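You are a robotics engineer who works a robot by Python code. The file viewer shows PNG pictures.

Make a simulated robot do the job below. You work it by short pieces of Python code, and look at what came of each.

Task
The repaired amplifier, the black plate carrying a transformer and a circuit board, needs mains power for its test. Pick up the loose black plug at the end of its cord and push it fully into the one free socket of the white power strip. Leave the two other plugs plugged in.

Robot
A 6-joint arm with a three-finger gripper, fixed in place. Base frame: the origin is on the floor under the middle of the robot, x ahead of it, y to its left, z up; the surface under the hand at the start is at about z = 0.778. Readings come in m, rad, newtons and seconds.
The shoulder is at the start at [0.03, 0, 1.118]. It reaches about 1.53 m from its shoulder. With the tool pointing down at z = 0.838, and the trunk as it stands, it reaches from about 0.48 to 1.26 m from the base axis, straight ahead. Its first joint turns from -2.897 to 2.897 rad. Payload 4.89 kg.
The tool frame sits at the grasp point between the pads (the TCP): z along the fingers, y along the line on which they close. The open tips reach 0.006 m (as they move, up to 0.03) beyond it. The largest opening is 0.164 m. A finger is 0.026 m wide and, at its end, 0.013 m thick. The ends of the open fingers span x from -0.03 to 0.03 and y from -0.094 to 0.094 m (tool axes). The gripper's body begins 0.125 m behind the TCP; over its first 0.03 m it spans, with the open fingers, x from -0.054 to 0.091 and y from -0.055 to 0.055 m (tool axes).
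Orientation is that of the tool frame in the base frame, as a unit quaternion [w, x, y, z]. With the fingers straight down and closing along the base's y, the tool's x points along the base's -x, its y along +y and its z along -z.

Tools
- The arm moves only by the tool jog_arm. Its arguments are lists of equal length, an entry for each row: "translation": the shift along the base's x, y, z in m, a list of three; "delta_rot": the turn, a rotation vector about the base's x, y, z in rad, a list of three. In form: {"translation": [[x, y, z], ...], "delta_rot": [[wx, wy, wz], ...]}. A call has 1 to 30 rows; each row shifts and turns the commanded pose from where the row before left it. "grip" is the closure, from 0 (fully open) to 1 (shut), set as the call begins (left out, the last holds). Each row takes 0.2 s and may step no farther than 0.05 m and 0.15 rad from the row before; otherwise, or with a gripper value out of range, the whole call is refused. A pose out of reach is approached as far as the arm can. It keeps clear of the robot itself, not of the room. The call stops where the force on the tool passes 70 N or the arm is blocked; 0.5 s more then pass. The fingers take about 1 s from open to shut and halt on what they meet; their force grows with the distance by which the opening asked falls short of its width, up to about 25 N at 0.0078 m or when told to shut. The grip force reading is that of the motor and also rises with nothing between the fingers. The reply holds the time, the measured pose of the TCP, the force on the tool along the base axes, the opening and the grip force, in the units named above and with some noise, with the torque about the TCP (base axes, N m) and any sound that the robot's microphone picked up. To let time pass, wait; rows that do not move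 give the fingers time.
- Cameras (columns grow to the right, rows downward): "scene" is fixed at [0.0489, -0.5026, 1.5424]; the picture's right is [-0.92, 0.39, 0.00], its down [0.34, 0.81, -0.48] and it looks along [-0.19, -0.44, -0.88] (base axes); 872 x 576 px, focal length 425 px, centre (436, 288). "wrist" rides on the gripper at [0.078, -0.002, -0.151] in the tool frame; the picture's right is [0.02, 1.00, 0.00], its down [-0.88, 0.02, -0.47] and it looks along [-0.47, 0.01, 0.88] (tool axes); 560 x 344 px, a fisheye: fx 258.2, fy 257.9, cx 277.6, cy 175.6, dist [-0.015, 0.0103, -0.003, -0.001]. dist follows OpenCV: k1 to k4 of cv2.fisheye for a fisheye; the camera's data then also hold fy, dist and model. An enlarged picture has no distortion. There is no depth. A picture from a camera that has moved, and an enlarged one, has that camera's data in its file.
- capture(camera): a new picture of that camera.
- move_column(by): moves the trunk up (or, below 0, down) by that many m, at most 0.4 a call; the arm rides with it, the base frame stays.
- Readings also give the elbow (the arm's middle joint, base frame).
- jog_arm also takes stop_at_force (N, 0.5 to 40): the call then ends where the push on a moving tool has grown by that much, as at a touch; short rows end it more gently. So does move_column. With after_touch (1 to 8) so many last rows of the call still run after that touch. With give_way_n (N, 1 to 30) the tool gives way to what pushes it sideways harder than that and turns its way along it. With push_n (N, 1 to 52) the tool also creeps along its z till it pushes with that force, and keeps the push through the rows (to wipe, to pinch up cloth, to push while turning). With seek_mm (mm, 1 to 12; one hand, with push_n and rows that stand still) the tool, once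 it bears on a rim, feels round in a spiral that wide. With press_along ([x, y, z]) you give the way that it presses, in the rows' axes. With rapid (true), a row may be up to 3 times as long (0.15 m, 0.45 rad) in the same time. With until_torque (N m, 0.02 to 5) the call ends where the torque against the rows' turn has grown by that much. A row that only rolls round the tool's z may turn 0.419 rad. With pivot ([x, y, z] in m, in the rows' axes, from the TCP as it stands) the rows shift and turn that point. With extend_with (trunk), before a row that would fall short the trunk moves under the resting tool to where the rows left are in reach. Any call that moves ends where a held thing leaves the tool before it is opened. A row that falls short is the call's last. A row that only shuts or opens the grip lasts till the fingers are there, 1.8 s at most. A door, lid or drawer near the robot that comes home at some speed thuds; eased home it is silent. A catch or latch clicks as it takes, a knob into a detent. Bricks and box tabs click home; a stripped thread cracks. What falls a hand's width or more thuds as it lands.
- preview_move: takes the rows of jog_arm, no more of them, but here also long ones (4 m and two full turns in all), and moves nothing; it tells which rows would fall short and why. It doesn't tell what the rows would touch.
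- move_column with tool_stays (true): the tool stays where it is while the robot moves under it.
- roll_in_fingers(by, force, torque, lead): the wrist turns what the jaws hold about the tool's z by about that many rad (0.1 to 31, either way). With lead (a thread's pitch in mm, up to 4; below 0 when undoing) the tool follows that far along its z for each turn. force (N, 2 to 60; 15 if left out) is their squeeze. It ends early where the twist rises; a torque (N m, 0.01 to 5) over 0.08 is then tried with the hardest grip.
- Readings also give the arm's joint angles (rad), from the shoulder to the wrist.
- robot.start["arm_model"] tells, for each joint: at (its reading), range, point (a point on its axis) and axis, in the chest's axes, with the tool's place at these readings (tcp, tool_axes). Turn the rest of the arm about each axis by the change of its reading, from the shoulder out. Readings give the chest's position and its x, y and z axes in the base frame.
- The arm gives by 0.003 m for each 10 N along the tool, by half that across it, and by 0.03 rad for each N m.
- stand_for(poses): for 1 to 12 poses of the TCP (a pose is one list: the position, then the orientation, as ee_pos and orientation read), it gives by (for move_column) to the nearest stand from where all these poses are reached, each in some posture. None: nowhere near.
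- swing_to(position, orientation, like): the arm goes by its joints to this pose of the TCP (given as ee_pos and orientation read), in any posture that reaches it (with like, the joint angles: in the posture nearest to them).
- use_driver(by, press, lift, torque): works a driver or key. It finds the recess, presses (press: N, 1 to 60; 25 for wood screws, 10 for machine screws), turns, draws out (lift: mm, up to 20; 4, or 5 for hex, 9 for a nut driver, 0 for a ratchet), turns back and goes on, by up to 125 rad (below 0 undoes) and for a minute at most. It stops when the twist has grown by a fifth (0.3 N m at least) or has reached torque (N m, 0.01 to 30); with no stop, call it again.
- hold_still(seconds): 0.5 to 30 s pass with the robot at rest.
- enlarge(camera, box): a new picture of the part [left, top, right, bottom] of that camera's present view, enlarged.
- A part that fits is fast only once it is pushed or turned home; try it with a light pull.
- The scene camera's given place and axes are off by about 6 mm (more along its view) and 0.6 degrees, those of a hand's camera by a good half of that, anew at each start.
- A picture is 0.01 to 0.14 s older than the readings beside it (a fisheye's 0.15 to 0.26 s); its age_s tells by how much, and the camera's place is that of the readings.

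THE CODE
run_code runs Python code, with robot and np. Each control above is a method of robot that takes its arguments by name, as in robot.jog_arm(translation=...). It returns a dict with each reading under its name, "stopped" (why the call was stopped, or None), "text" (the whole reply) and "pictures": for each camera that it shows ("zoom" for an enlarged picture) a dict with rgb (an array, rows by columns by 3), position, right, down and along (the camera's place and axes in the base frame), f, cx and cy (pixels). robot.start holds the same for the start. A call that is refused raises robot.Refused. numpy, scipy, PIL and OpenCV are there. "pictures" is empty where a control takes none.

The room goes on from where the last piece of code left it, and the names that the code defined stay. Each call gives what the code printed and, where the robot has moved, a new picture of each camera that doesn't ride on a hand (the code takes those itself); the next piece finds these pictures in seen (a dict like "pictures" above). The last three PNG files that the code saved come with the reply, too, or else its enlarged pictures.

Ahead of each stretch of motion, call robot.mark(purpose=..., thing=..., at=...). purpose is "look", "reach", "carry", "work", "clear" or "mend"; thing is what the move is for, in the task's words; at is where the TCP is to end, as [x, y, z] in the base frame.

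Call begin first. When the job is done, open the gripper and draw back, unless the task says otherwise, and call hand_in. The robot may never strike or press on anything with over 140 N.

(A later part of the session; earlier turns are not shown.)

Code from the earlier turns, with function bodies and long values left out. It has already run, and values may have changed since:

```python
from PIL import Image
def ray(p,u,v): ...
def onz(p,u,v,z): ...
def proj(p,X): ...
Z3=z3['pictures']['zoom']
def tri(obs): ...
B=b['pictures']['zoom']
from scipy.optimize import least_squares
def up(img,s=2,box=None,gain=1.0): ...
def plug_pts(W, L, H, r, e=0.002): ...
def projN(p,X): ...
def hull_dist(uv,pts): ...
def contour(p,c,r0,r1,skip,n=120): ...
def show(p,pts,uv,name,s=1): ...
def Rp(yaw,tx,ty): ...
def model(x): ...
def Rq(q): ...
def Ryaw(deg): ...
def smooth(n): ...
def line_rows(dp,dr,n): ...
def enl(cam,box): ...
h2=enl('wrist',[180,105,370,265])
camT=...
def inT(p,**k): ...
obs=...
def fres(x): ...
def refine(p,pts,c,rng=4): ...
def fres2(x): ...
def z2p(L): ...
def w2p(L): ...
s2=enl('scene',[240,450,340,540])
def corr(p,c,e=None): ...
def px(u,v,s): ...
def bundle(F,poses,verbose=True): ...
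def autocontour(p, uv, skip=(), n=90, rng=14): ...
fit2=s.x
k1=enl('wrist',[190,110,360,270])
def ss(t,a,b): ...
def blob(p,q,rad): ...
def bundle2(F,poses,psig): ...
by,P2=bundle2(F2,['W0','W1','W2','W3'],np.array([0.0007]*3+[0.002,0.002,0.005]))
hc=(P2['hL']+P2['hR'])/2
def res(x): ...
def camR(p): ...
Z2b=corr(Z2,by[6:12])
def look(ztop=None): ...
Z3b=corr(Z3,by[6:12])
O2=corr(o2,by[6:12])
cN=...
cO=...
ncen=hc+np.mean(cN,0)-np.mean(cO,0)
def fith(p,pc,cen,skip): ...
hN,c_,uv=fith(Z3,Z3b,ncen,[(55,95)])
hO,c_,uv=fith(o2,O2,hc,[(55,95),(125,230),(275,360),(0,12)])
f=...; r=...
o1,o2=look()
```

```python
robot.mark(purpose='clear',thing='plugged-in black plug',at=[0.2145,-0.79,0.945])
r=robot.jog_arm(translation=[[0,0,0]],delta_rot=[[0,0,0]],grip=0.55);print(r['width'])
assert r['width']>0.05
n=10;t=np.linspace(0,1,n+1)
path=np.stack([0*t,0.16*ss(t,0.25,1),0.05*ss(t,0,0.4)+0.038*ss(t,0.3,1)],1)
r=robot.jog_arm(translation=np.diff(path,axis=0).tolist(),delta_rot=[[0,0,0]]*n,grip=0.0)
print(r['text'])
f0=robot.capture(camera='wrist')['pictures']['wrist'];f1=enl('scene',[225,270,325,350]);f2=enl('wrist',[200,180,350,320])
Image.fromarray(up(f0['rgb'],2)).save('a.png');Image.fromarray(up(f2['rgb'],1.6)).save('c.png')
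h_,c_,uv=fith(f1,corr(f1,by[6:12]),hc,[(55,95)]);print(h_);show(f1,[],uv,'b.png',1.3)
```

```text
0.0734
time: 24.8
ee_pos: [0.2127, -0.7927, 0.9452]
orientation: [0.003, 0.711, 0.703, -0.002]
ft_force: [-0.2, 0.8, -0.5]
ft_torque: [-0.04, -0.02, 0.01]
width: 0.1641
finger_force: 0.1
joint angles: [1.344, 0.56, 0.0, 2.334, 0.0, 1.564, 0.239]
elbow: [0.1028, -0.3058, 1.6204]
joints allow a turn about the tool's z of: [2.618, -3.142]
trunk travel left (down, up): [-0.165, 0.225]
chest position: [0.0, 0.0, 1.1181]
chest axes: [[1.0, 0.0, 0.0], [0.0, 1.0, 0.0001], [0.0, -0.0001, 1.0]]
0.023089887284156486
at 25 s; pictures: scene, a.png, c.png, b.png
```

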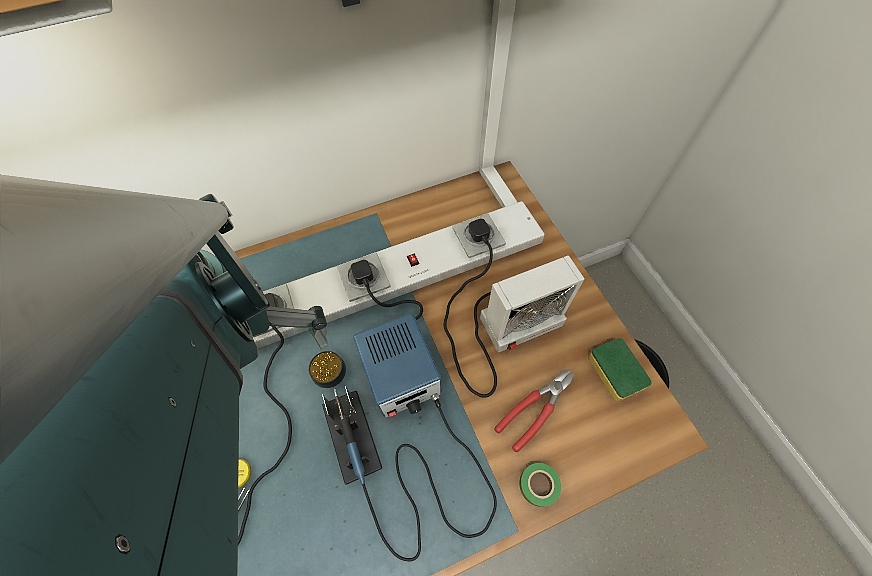

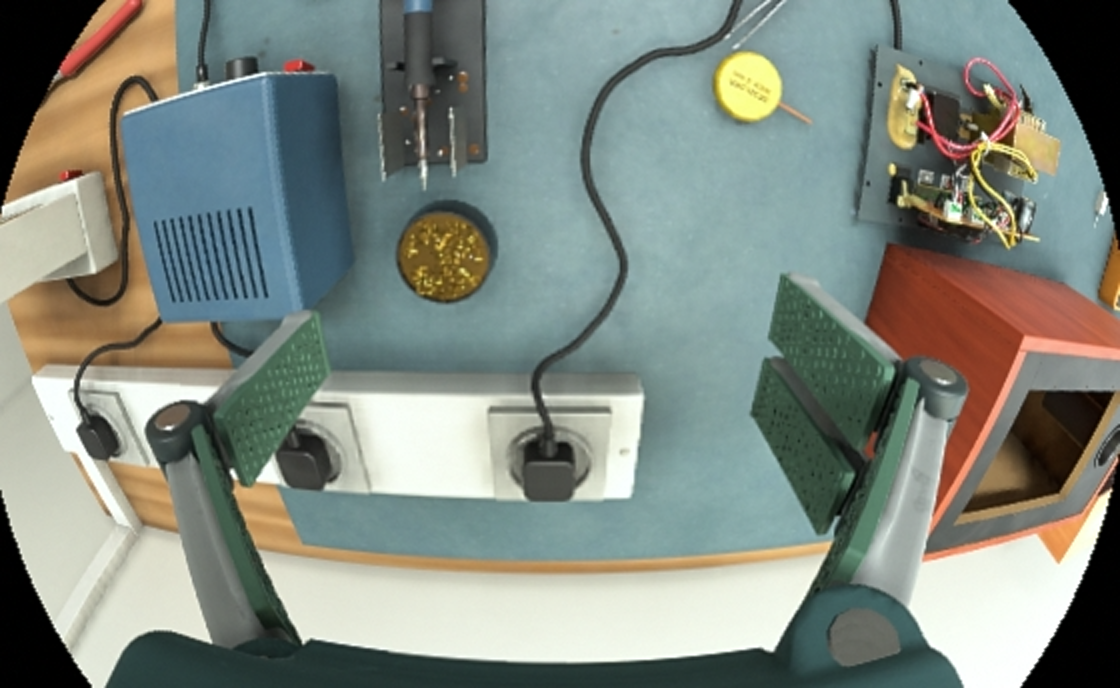

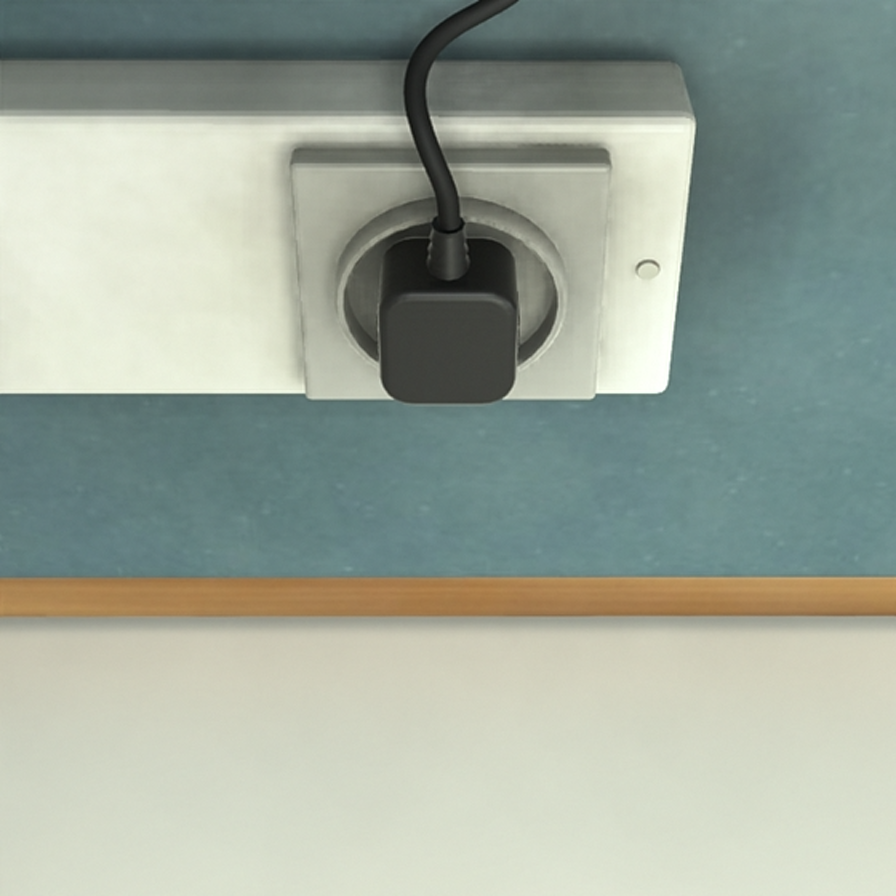

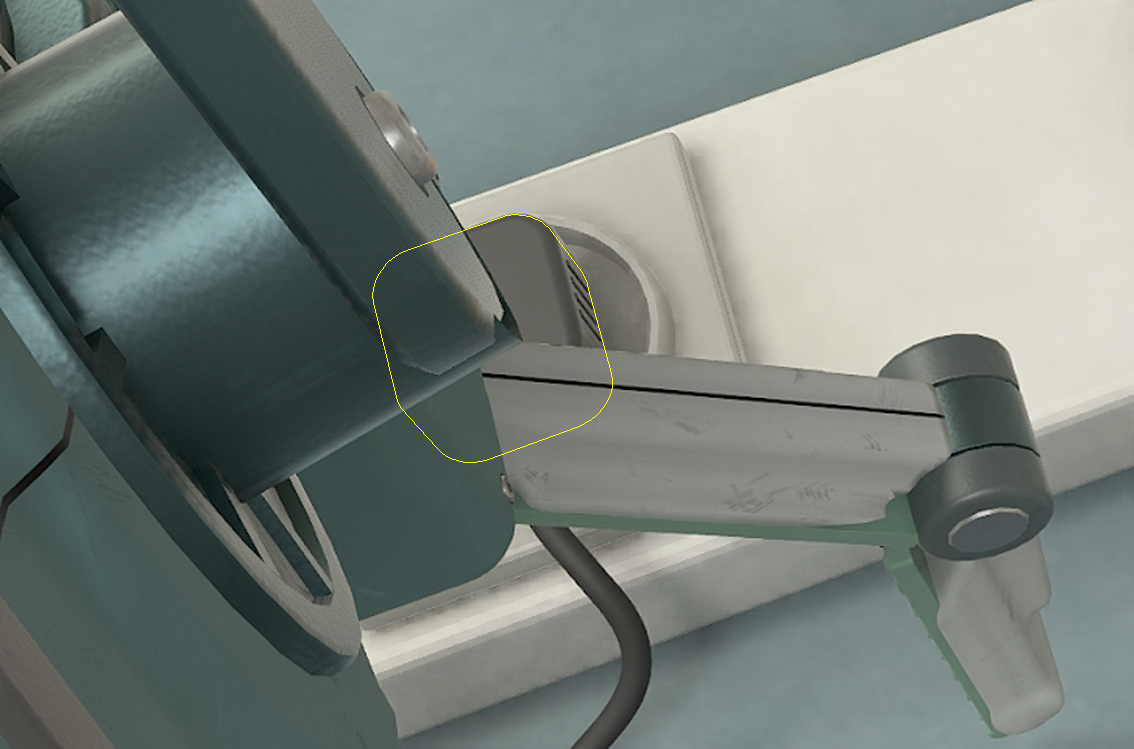

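```python
t1=enl('wrist',[320,0,460,90]);t2=enl('scene',[200,440,310,560]);t3=enl('wrist',[280,0,520,60])
for q in (t1,t3): print({k:(v if k!='rgb' else v.shape) for k,v in q.items()})
Image.fromarray(up(t1['rgb'],1.8)).save('a.png');Image.fromarray(t2['rgb']).save('b.png');Image.fromarray(up(t3['rgb'],1.8)).save('c.png')
```

```text
{'position': array([ 0.2135, -0.7134,  1.0956]), 'right': array([1.    , 0.0105, 0.0022]), 'down': array([ 0.0081, -0.878 ,  0.4786]), 'along': array([ 0.007 , -0.4785, -0.8781]), 'f': 606.6, 'cx': -104.8, 'cy': 706.0, 'age_s': 0.232, 'rgb': (560, 560, 3)}
{'position': array([ 0.2135, -0.7134,  1.0956]), 'right': array([1.    , 0.0105, 0.0022]), 'down': array([ 0.0081, -0.878 ,  0.4786]), 'along': array([ 0.007 , -0.4785, -0.8781]), 'f': 262.4, 'cx': -2.8, 'cy': 562.5, 'age_s': 0.232, 'rgb': (560, 560, 3)}
at 25 s; pictures: a.png, b.png, c.png
```

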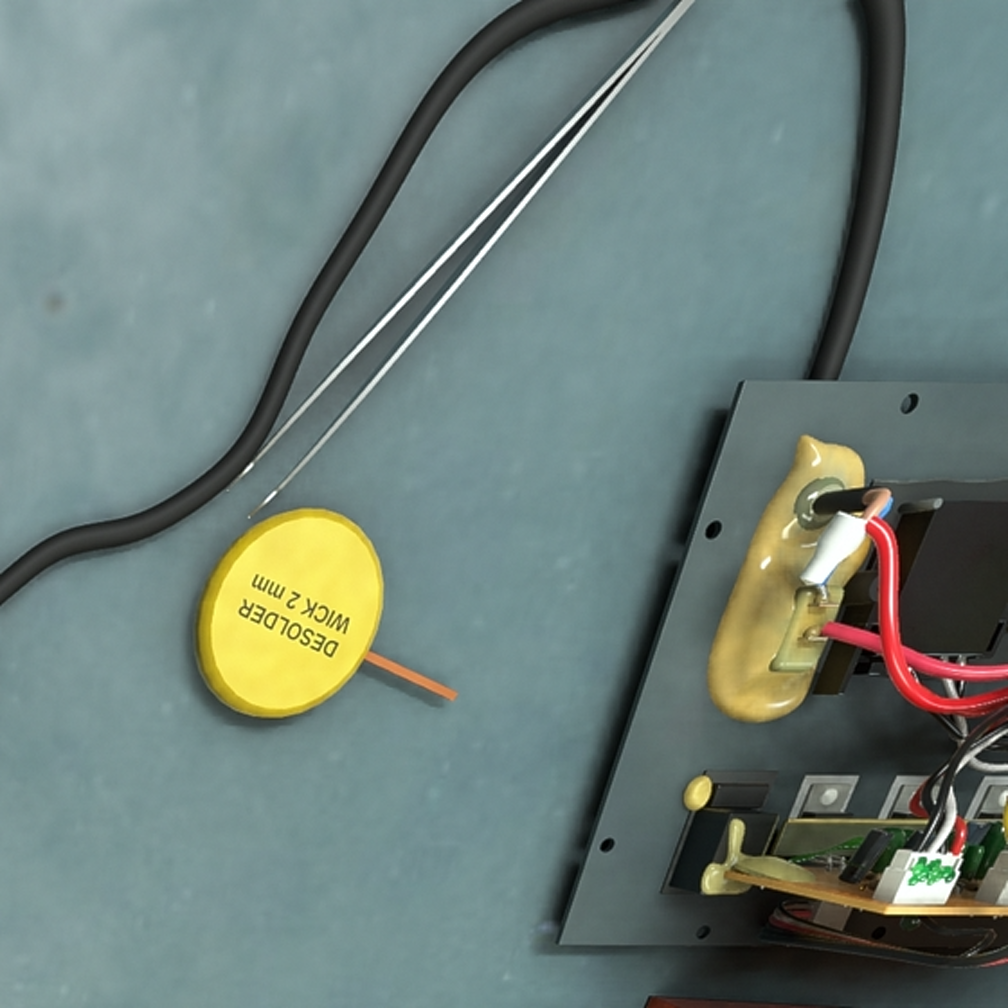

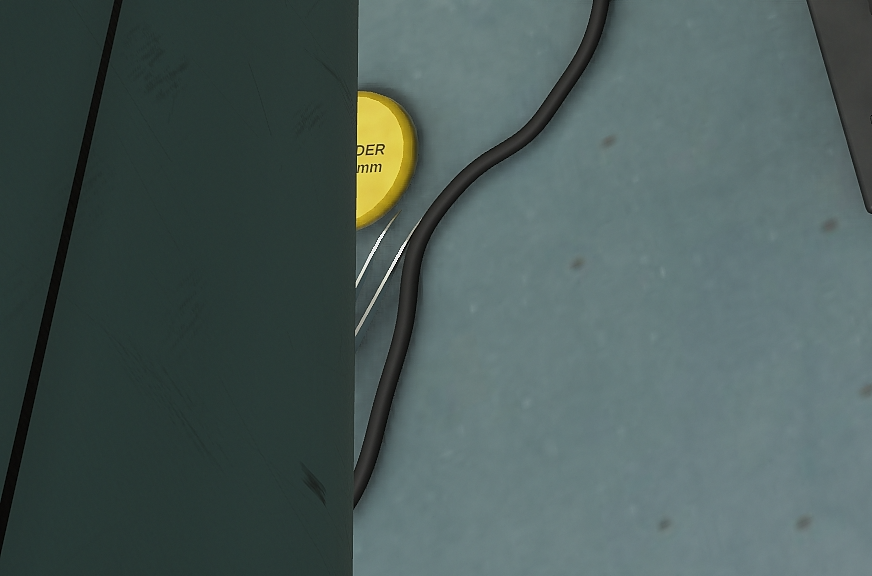

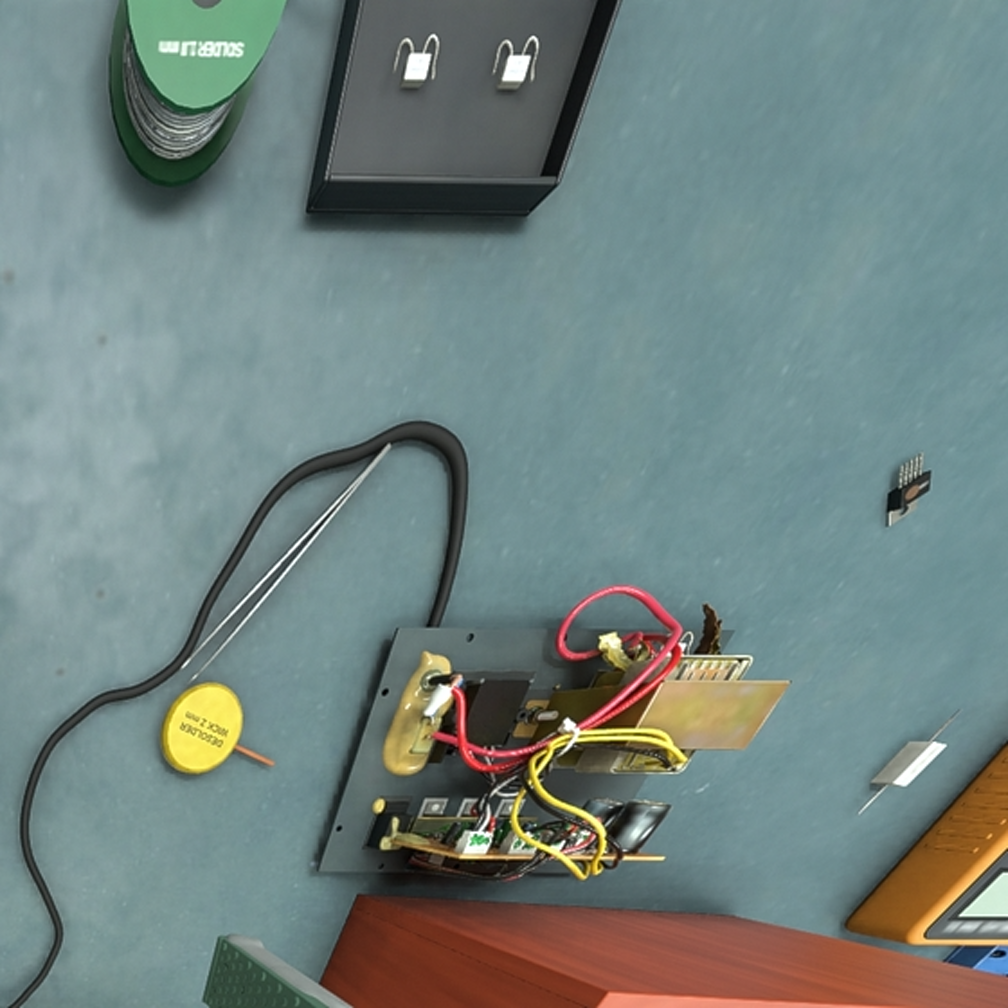

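```python
T1=corr(t1,by[:6]);T3=corr(t3,by[:6]);H2=corr(h2,by[:6],by[23:29]);S2=corr(s2,by[6:12]);T2=corr(t2,by[6:12])
print('spots now',onz(T3,*px(100,593,1.8),0.7777),onz(T3,*px(61,668,1.8),0.7777),P2['sp2'],P2['sp1'])
tipA=onz(T1,*px(249,518,1.8),0.7785);tipB=onz(T1,*px(227,491,1.8),0.7785);heel=onz(T3,*px(390,445,1.8),0.786)
tipA0=P2['tw'];heel0=P2['tw2'];tipB0=onz(S2,336,414,0.7785)
print(tipA,tipB,heel,onz(T2,398,213,0.7785));print(tipA0,tipB0,heel0)
ang=lambda a,b:np.degrees(np.arctan2(b[1]-a[1],b[0]-a[0]))
print('angle now',ang(tipA,heel),'start',ang(tipA0,heel0),'len',np.linalg.norm(heel-tipA),np.linalg.norm(heel0-tipA0))
print('centre shift',(tipA+heel)/2-(tipA0+heel0)/2)
print('wick now',onz(T1,*px(296,612,1.8),0.787),onz(T1,*px(456,696,1.8),0.783),'start',onz(corr(B,by[6:12]),369,336,0.787),onz(corr(B,by[6:12]),299,340,0.783))
cordn=np.array([onz(T3,*px(*q,1.8),0.781) for q in [(27,830),(45,750),(100,700),(150,685),(185,655),(215,590),(260,515),(300,473),(350,455),(390,436),(425,430),(458,470),(452,550),(435,622)]]);print(cordn)
```

```text
spots now [ 0.2725 -0.6337  0.7777] [ 0.2548 -0.6657  0.7777] [ 0.2723 -0.6341  0.7776] [ 0.2538 -0.6674  0.7777]
[ 0.3244 -0.6736  0.7785] [ 0.3181 -0.6683  0.7785] [ 0.397  -0.5824  0.786 ] [ 0.3249 -0.6729  0.7785]
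[ 0.2928 -0.6207  0.7784] [ 0.2932 -0.6126  0.7785] [ 0.4074 -0.612   0.786 ]
angle now 51.494999188647455 start 4.35050983577786 len 0.11678629155372808 0.11524024265163117
centre shift [ 0.0106 -0.0116  0.0001]
wick now [ 0.3369 -0.6933  0.787 ] [ 0.3835 -0.7109  0.783 ] start [ 0.3349 -0.6939  0.787 ] [ 0.3821 -0.7114  0.783 ]
[[ 0.2394 -0.7493  0.781 ]
 [ 0.248  -0.7052  0.781 ]
 [ 0.2774 -0.6804  0.781 ]
 [ 0.3043 -0.6731  0.781 ]
 [ 0.3209 -0.6595  0.781 ]
 [ 0.3309 -0.6325  0.781 ]
 [ 0.3462 -0.6045  0.781 ]
 [ 0.3611 -0.59    0.781 ]
 [ 0.3825 -0.5838  0.781 ]
 [ 0.3987 -0.5775  0.781 ]
 [ 0.414  -0.5754  0.781 ]
 [ 0.4354 -0.5879  0.781 ]
 [ 0.4458 -0.6157  0.781 ]
 [ 0.4502 -0.6439  0.781 ]]
at 25 s; pictures: none, as the robot has not moved
```

```python
tipM=(tipA+tipB)/2;ax=(heel-tipM)[:2];ax/=np.linalg.norm(ax);nrm=np.array([-ax[1],ax[0]]);th=np.degrees(np.arctan2(ax[1],ax[0]))
gp=tipM[:2]+0.066*ax-0.0015*nrm;print(th,gp)
print('amp corner',tri([(T1,*px(742,381,1.8)),(corr(B,by[6:12]),240,464)]))
cur=np.array([0.2135,-0.792,0.945]);tgt=np.array([gp[0],gp[1],0.858])
n=11;t=np.linspace(0,1,n+1)
path=np.stack([ss(t,0,0.9),ss(t,0,0.9),ss(t,0.25,1)],1)*(tgt-cur);yaw=np.radians(th-90-0.6)*np.diff(ss(t,0,0.95))
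T=np.diff(path,axis=0).tolist();D=[[0,0,float(a_)] for a_ in yaw]
print(robot.preview_move(translation=T,delta_rot=D)['text'])
robot.mark(purpose='mend',thing='tweezers turned by the cord',at=[gp[0],gp[1],0.809])
r=robot.jog_arm(translation=T,delta_rot=D,grip=1-0.0145/0.164);print(r['text'])
u0=robot.capture(camera='wrist')['pictures']['wrist'];u1=enl('wrist',[180,40,370,230])
Image.fromarray(up(u0['rgb'],2)).save('a.png');Image.fromarray(up(u1['rgb'],2)).save('b.png')
```

```text
49.46212007389838 [ 0.3653 -0.6218]
amp corner (array([ 0.4256, -0.6483,  0.7898]), [0.0001, 0.0001])
every row is in reach
time: 27.3
ee_pos: [0.366, -0.623, 0.8564]
orientation: [0.001, 0.914, 0.406, 0.001]
ft_force: [0.3, -0.4, -0.3]
ft_torque: [0.0, -0.02, 0.01]
width: 0.0145
finger_force: 0.0
joint angles: [1.077, 0.564, 0.0, 2.587, 0.002, 1.567, 1.229]
elbow: [0.1803, -0.2773, 1.6183]
joints allow a turn about the tool's z of: [1.745, -4.189]
trunk travel left (down, up): [-0.165, 0.225]
chest position: [0.0, 0.0001, 1.1181]
chest axes: [[1.0, 0.0, 0.0], [0.0, 1.0, 0.0], [0.0, 0.0, 1.0]]
at 27 s; pictures: scene, a.png, b.png
```

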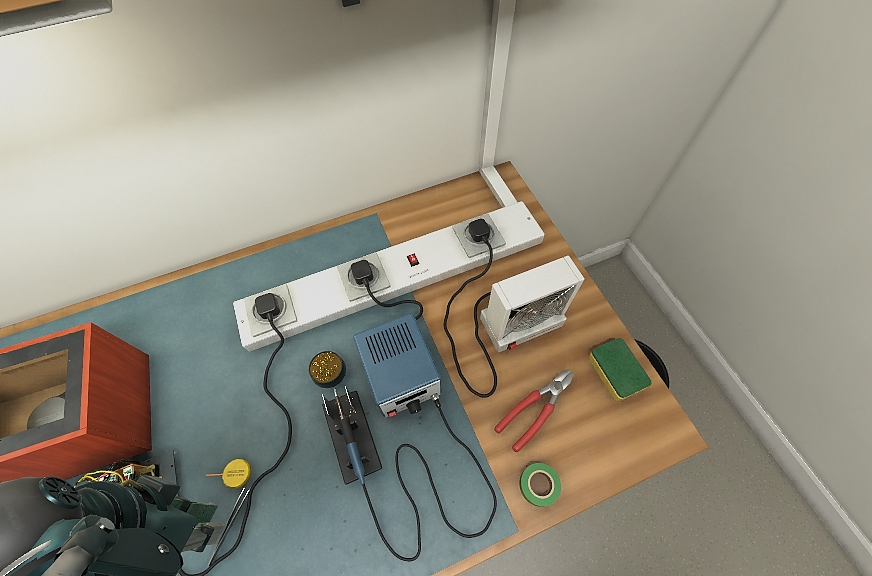

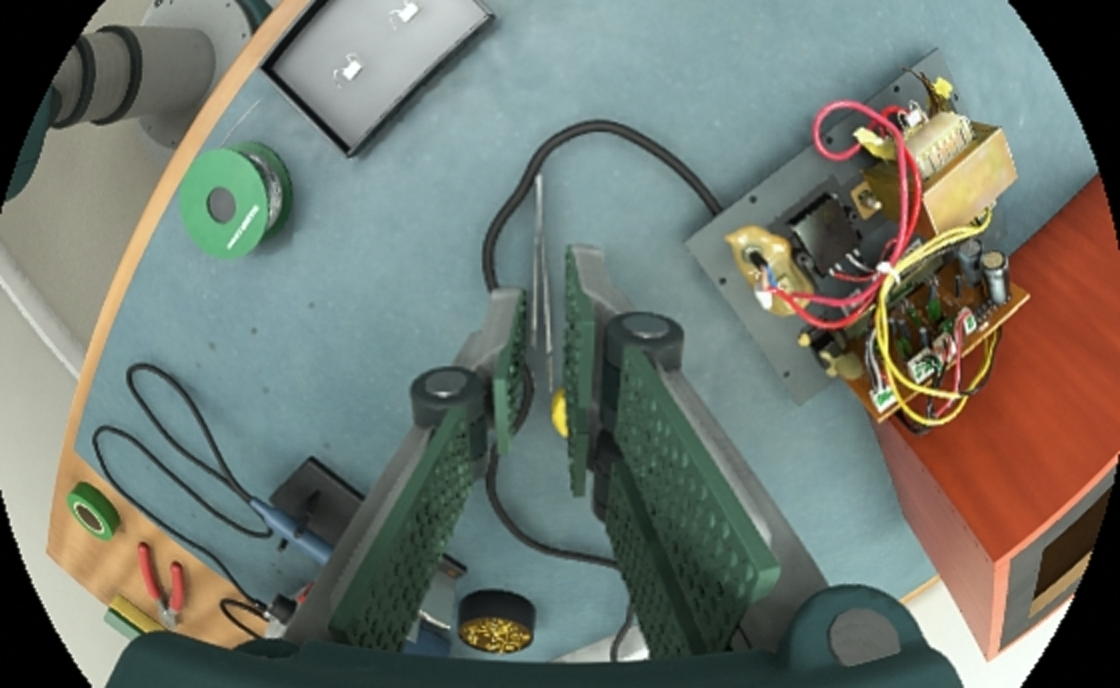

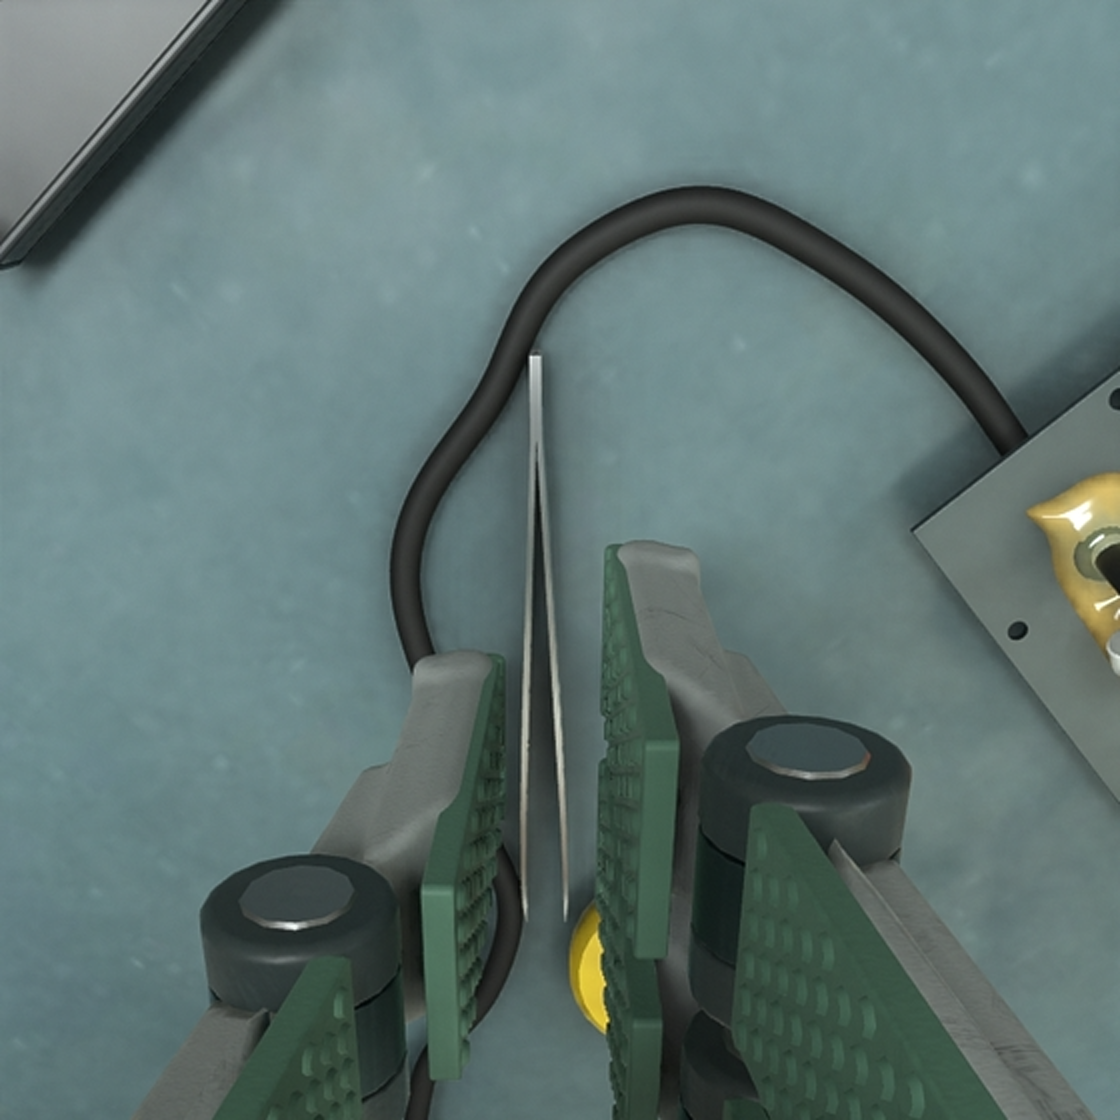

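```python
U1=corr(inT(u1),by[:6])
Rm=camR(u1)@camR(camT).T;tcp=u1['position']-Rm@camT['position'];print(tcp,Rm)
zm=tcp[2]-0.7777
print('cord inner',np.array([onz(U1,*px(*q,2),zm-0.003) for q in [(470,450),(436,505),(421,560),(423,610),(433,650)]]))
print('tw left',np.array([onz(U1,*px(*q,2),zm-0.008) for q in [(529,355),(528,500),(524,620),(521,740)]]))
print('tw right',np.array([onz(U1,*px(*q,2),zm-0.008) for q in [(541,355),(547,500),(556,620),(564,740)]]))
def onx(p,u,v,x): o,d=ray(p,u,v);return o+d*(x-o[0])/d[0]
print('tips now',onx(U1,*px(605,545,2),0.0294),onx(U1,*px(698,552,2),0.0294),onx(U1,*px(504,656,2),0.0126),onx(U1,*px(414,662,2),0.0126))
Hh=corr(inT(h2),by[:6]);print('tips 69',onx(Hh,*obs[4],0.0294),onx(Hh,*obs[0],0.0126))
Kk=corr(inT(k1),by[:6]);print('tips 36',onx(Kk,*px(699,135,2),0.0294))
v1=enl('scene',[170,460,290,576]);v2=enl('scene',[225,270,325,350])
h_,c_,uv=fith(v2,corr(v2,by[6:12]),hc,[(55,95)]);print(h_);show(v2,[],uv,'b.png',1.3)
Image.fromarray(up(v1['rgb'],1.4)).save('a.png')
```

```text
[ 0.3677 -0.6233  0.8567] [[ 0.6703  0.7421  0.0021]
 [ 0.742  -0.6702 -0.0041]
 [-0.0017  0.0043 -0.9999]]
cord inner [[ 0.0323 -0.0153  0.076 ]
 [ 0.0226 -0.0215  0.076 ]
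 [ 0.0125 -0.0245  0.076 ]
 [ 0.0031 -0.0244  0.076 ]
 [-0.0046 -0.0228  0.076 ]]
tw left [[ 0.0489 -0.005   0.071 ]
 [ 0.0251 -0.0051  0.071 ]
 [ 0.0033 -0.0057  0.071 ]
 [-0.0205 -0.0063  0.071 ]]
tw right [[ 0.049  -0.0031  0.071 ]
 [ 0.0252 -0.0018  0.071 ]
 [ 0.0035  0.      0.071 ]
 [-0.0203  0.0019  0.071 ]]
tips now [0.0294 0.0071 0.0302] [0.0294 0.0203 0.0277] [ 0.0126 -0.0074  0.0291] [ 0.0126 -0.0204  0.026 ]
tips 69 [0.0294 0.0343 0.0308] [ 0.0126 -0.0348  0.0299]
tips 36 [0.0294 0.0176 0.0313]
0.023204402788688537
at 27 s; pictures: b.png, a.png
```

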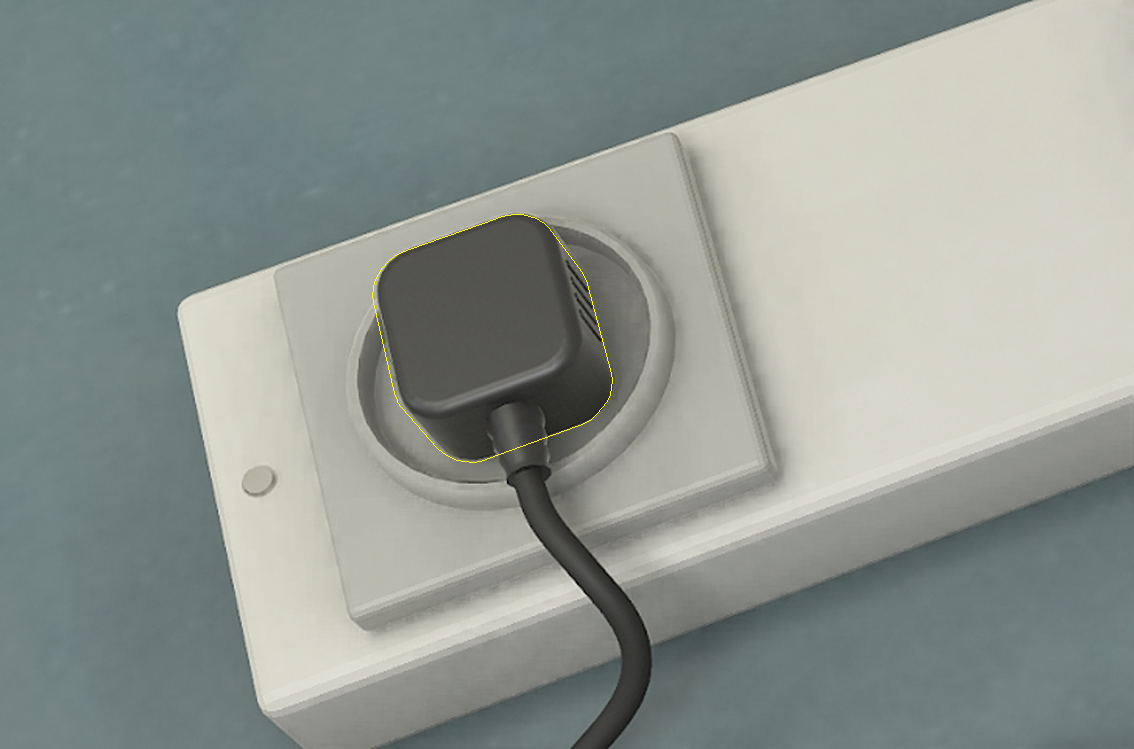

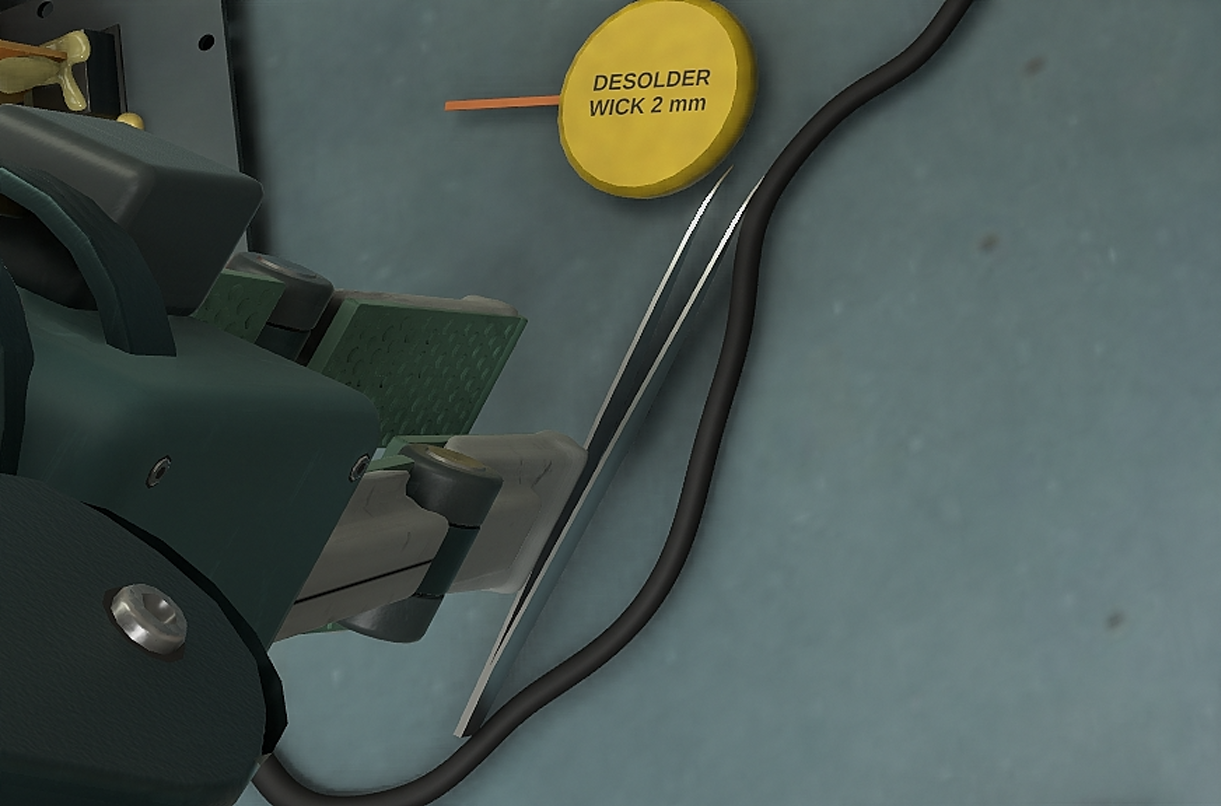

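```python
ax3=np.r_[ax,0];n3_=np.r_[nrm,0]
d=0.003*ax3+0.001*n3_+[0,0,-0.047]
n=11;t=np.linspace(0,1,n+1);path=np.stack([ss(t,0,0.5),ss(t,0,0.5),t],1)*d
robot.mark(purpose='mend',thing='cord lying against the tweezers',at=(tcp+d).tolist())
r=robot.jog_arm(translation=np.diff(path,axis=0).tolist(),delta_rot=[[0,0,0]]*n,stop_at_force=3);print(r['text'])
u1=enl('wrist',[150,40,400,290]);Image.fromarray(up(u1['rgb'],2)).save('a.png')
if r['ee_pos'][2]<0.8115:
    d2=-0.010*ax3+0.008*n3_;T,D=line_rows(d2,[0,0,0],4)
    robot.mark(purpose='mend',thing='cord lying against the tweezers',at=(tcp+d+d2).tolist())
    r=robot.jog_arm(translation=[[0,0,0]]+T,delta_rot=[[0,0,0]]+D,grip=1-0.072/0.164);print(r['text'])
    u2=enl('wrist',[130,20,420,310]);Image.fromarray(up(u2['rgb'],2)).save('b.png')
    v1=enl('scene',[170,420,330,576]);Image.fromarray(up(v1['rgb'],1.3)).save('c.png')
```

```text
time: 30.0
ee_pos: [0.3664, -0.6193, 0.8104]
orientation: [0.001, 0.914, 0.406, 0.002]
ft_force: [-0.4, -2.0, -0.2]
ft_torque: [0.02, 0.0, 0.0]
width: 0.0145
finger_force: 0.1
joint angles: [1.073, 0.641, 0.0, 2.667, 0.002, 1.567, 1.23]
elbow: [0.197, -0.3097, 1.5953]
joints allow a turn about the tool's z of: [1.745, -4.189]
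trunk travel left (down, up): [-0.165, 0.225]
chest position: [0.0, 0.0001, 1.1181]
chest axes: [[1.0, 0.0, 0.0], [0.0, 1.0, 0.0], [0.0, 0.0, 1.0]]
time: 32.3
ee_pos: [0.3562, -0.6219, 0.811]
orientation: [0.0, 0.914, 0.406, 0.001]
ft_force: [2.6, -1.4, 0.3]
ft_torque: [-0.04, -0.07, -0.06]
width: 0.0724
finger_force: 0.0
joint angles: [1.087, 0.635, 0.0, 2.669, 0.0, 1.569, 1.216]
elbow: [0.1907, -0.3113, 1.5941]
joints allow a turn about the tool's z of: [1.745, -4.189]
trunk travel left (down, up): [-0.165, 0.225]
chest position: [0.0, 0.0001, 1.1181]
chest axes: [[1.0, 0.0, 0.0], [0.0, 1.0, 0.0], [0.0, 0.0, 1.0]]
at 32 s; pictures: scene, a.png, b.png, c.png
```

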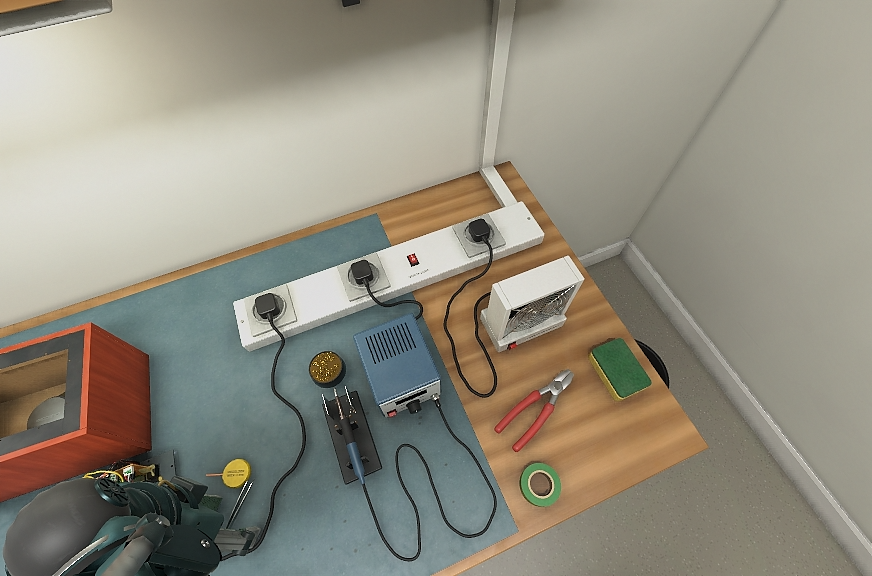

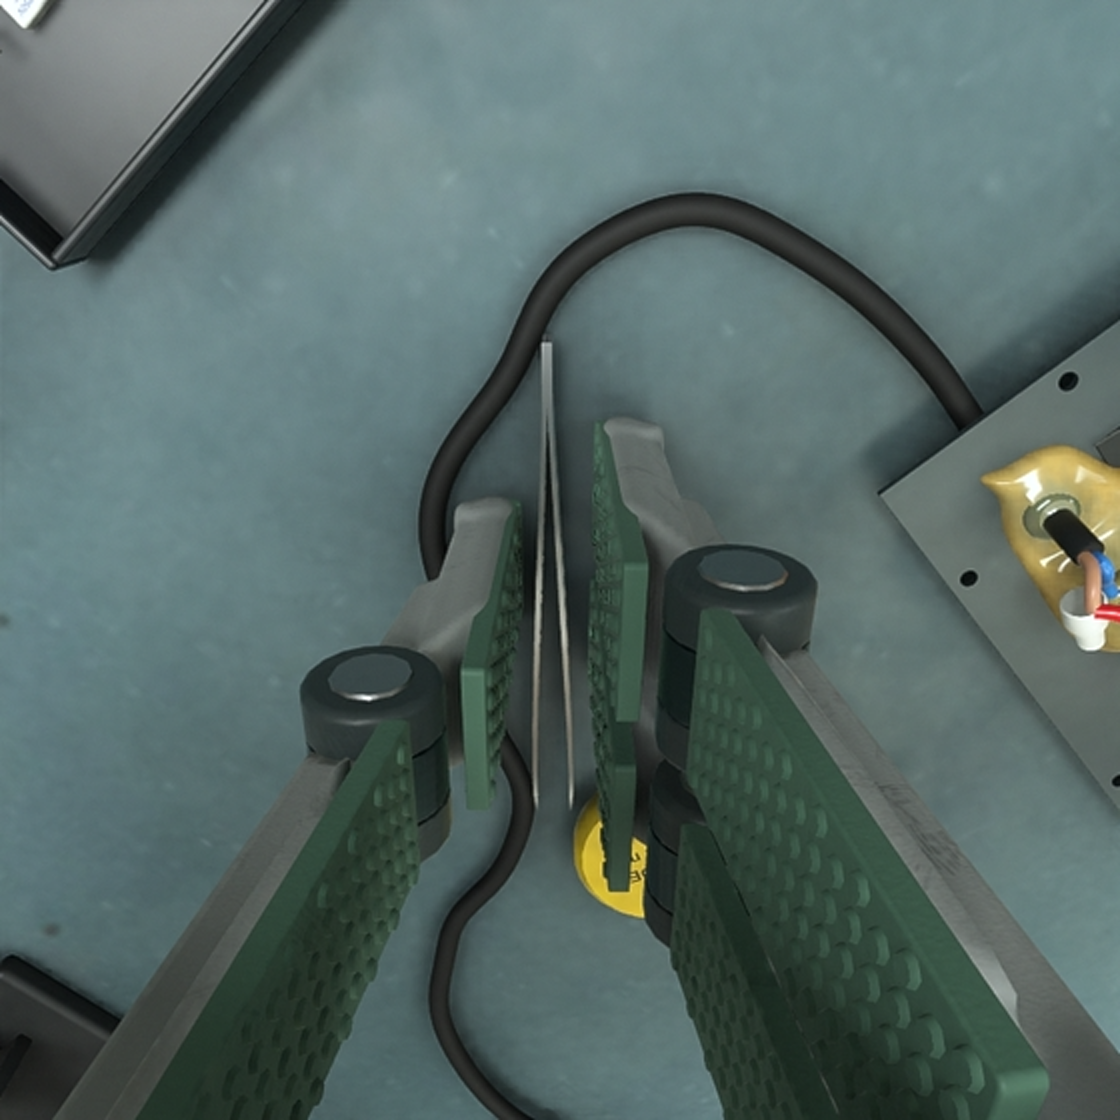

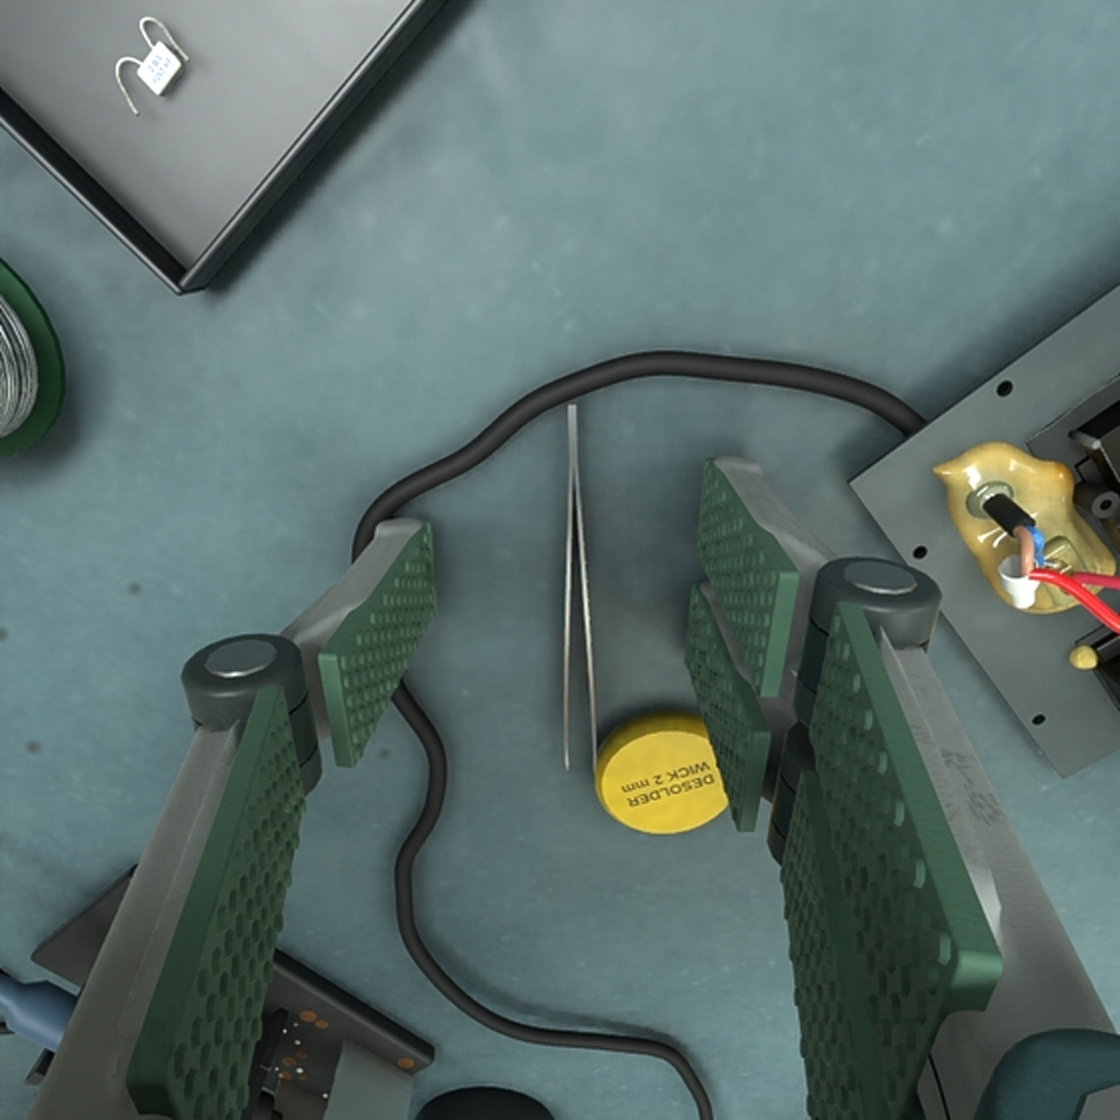

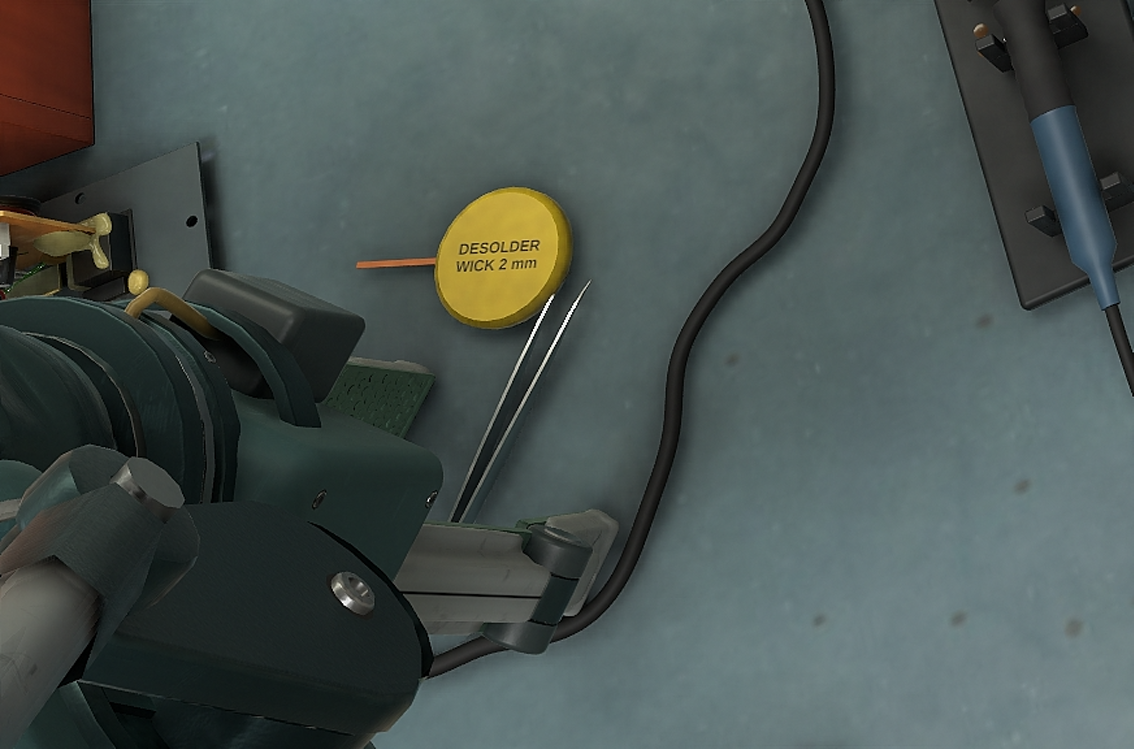

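```python
U2=corr(u2,by[:6],np.array([0,0,0,0,0,0.012]));V1=corr(v1,by[6:12])
print('amp corner',onz(U2,*px(849,483,2),0.7898))
cw=np.array([onz(U2,*px(*q,2),0.781) for q in [(910,420),(860,390),(780,372),(670,362),(600,376),(540,402),(480,450),(420,482),(375,515),(362,550),(405,700),(433,750),(432,805),(406,870)]])
cs2=np.array([onz(V1,*px(*q,1.3),0.781) for q in [(440,668),(570,628),(610,590),(645,520),(670,440),(678,360),(715,290),(775,235),(815,150),(826,70)]])
print(cw,cs2)
hl=onz(U2,*px(572,405,2),0.786);tb=onz(U2,*px(567,770,2),0.7785);ta=onz(U2,*px(594,772,2),0.7785);print(hl,tb,ta,onz(V1,*px(590,280,1.3),0.7785))
UT=corr(inT(u2),by[:6]);Rm=camR(u2)@camR(camT).T;tcp=u2['position']-Rm@camT['position'];zm=tcp[2]-0.7777;print(tcp)
print(np.array([onz(UT,*px(*q,2),zm-0.008) for q in [(572,405),(568,600),(586,600)]]),onz(UT,*px(567,770,2),zm-0.001),onz(UT,*px(594,772,2),zm-0.001))
```

```text
amp corner [ 0.4272 -0.6483  0.7898]
[[ 0.4473 -0.6485  0.781 ]
 [ 0.4416 -0.6344  0.781 ]
 [ 0.4293 -0.6186  0.781 ]
 [ 0.411  -0.6002  0.781 ]
 [ 0.3966 -0.5922  0.781 ]
 [ 0.3819 -0.5876  0.781 ]
 [ 0.363  -0.5869  0.781 ]
 [ 0.3459 -0.5831  0.781 ]
 [ 0.3309 -0.5819  0.781 ]
 [ 0.3211 -0.5863  0.781 ]
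 [ 0.2953 -0.6267  0.781 ]
 [ 0.2885 -0.645   0.781 ]
 [ 0.2726 -0.6603  0.781 ]
 [ 0.2457 -0.6749  0.781 ]] [[ 0.3759 -0.5834  0.781 ]
 [ 0.3361 -0.5784  0.781 ]
 [ 0.3224 -0.5837  0.781 ]
 [ 0.3081 -0.5987  0.781 ]
 [ 0.2958 -0.6182  0.781 ]
 [ 0.2883 -0.6406  0.781 ]
 [ 0.2721 -0.6569  0.781 ]
 [ 0.2493 -0.666   0.781 ]
 [ 0.23   -0.6875  0.781 ]
 [ 0.2198 -0.7122  0.781 ]]
[ 0.3879 -0.5922  0.786 ] [ 0.313  -0.6788  0.7785] [ 0.3189 -0.6849  0.7785] [ 0.3116 -0.6771  0.7785]
[ 0.3567 -0.6223  0.8104]
[[ 0.0432  0.0025  0.0247]
 [-0.0077  0.0025  0.0247]
 [-0.0076  0.0072  0.0247]] [-0.0709  0.0033  0.0317] [-0.0716  0.0118  0.0317]
at 32 s; pictures: none, as the robot has not moved
```

```python
d3=-0.0045*n3_
robot.mark(purpose='mend',thing='tweezers turned by the cord',at=(tcp+d3).tolist())
r=robot.jog_arm(translation=[d3.tolist(),[0,0,0],[0,0,0]],delta_rot=[[0,0,0]]*3,grip=1-0.0135/0.164);print(r['text'])
u3=enl('wrist',[130,20,420,310]);Image.fromarray(up(u3['rgb'],2)).save('b.png')
v1=enl('scene',[170,420,330,576]);Image.fromarray(up(v1['rgb'],1.3)).save('c.png')
```

```text
time: 33.4
ee_pos: [0.3583, -0.6241, 0.8113]
orientation: [-0.001, 0.913, 0.408, 0.0]
ft_force: [0.2, -0.8, -0.3]
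mean force: [0.26, -0.07, -0.21]
ft_torque: [0.03, -0.03, -0.02]
width: 0.0133
finger_force: 0.1
joint angles: [1.086, 0.641, 0.0, 2.663, 0.0, 1.571, 1.215]
elbow: [0.1972, -0.313, 1.5922]
joints allow a turn about the tool's z of: [1.745, -4.189]
trunk travel left (down, up): [-0.165, 0.225]
chest position: [0.0, 0.0001, 1.1181]
chest axes: [[1.0, 0.0, 0.0], [0.0, 1.0, 0.0], [0.0, 0.0, 1.0]]
at 33 s; pictures: scene, b.png, c.png
```

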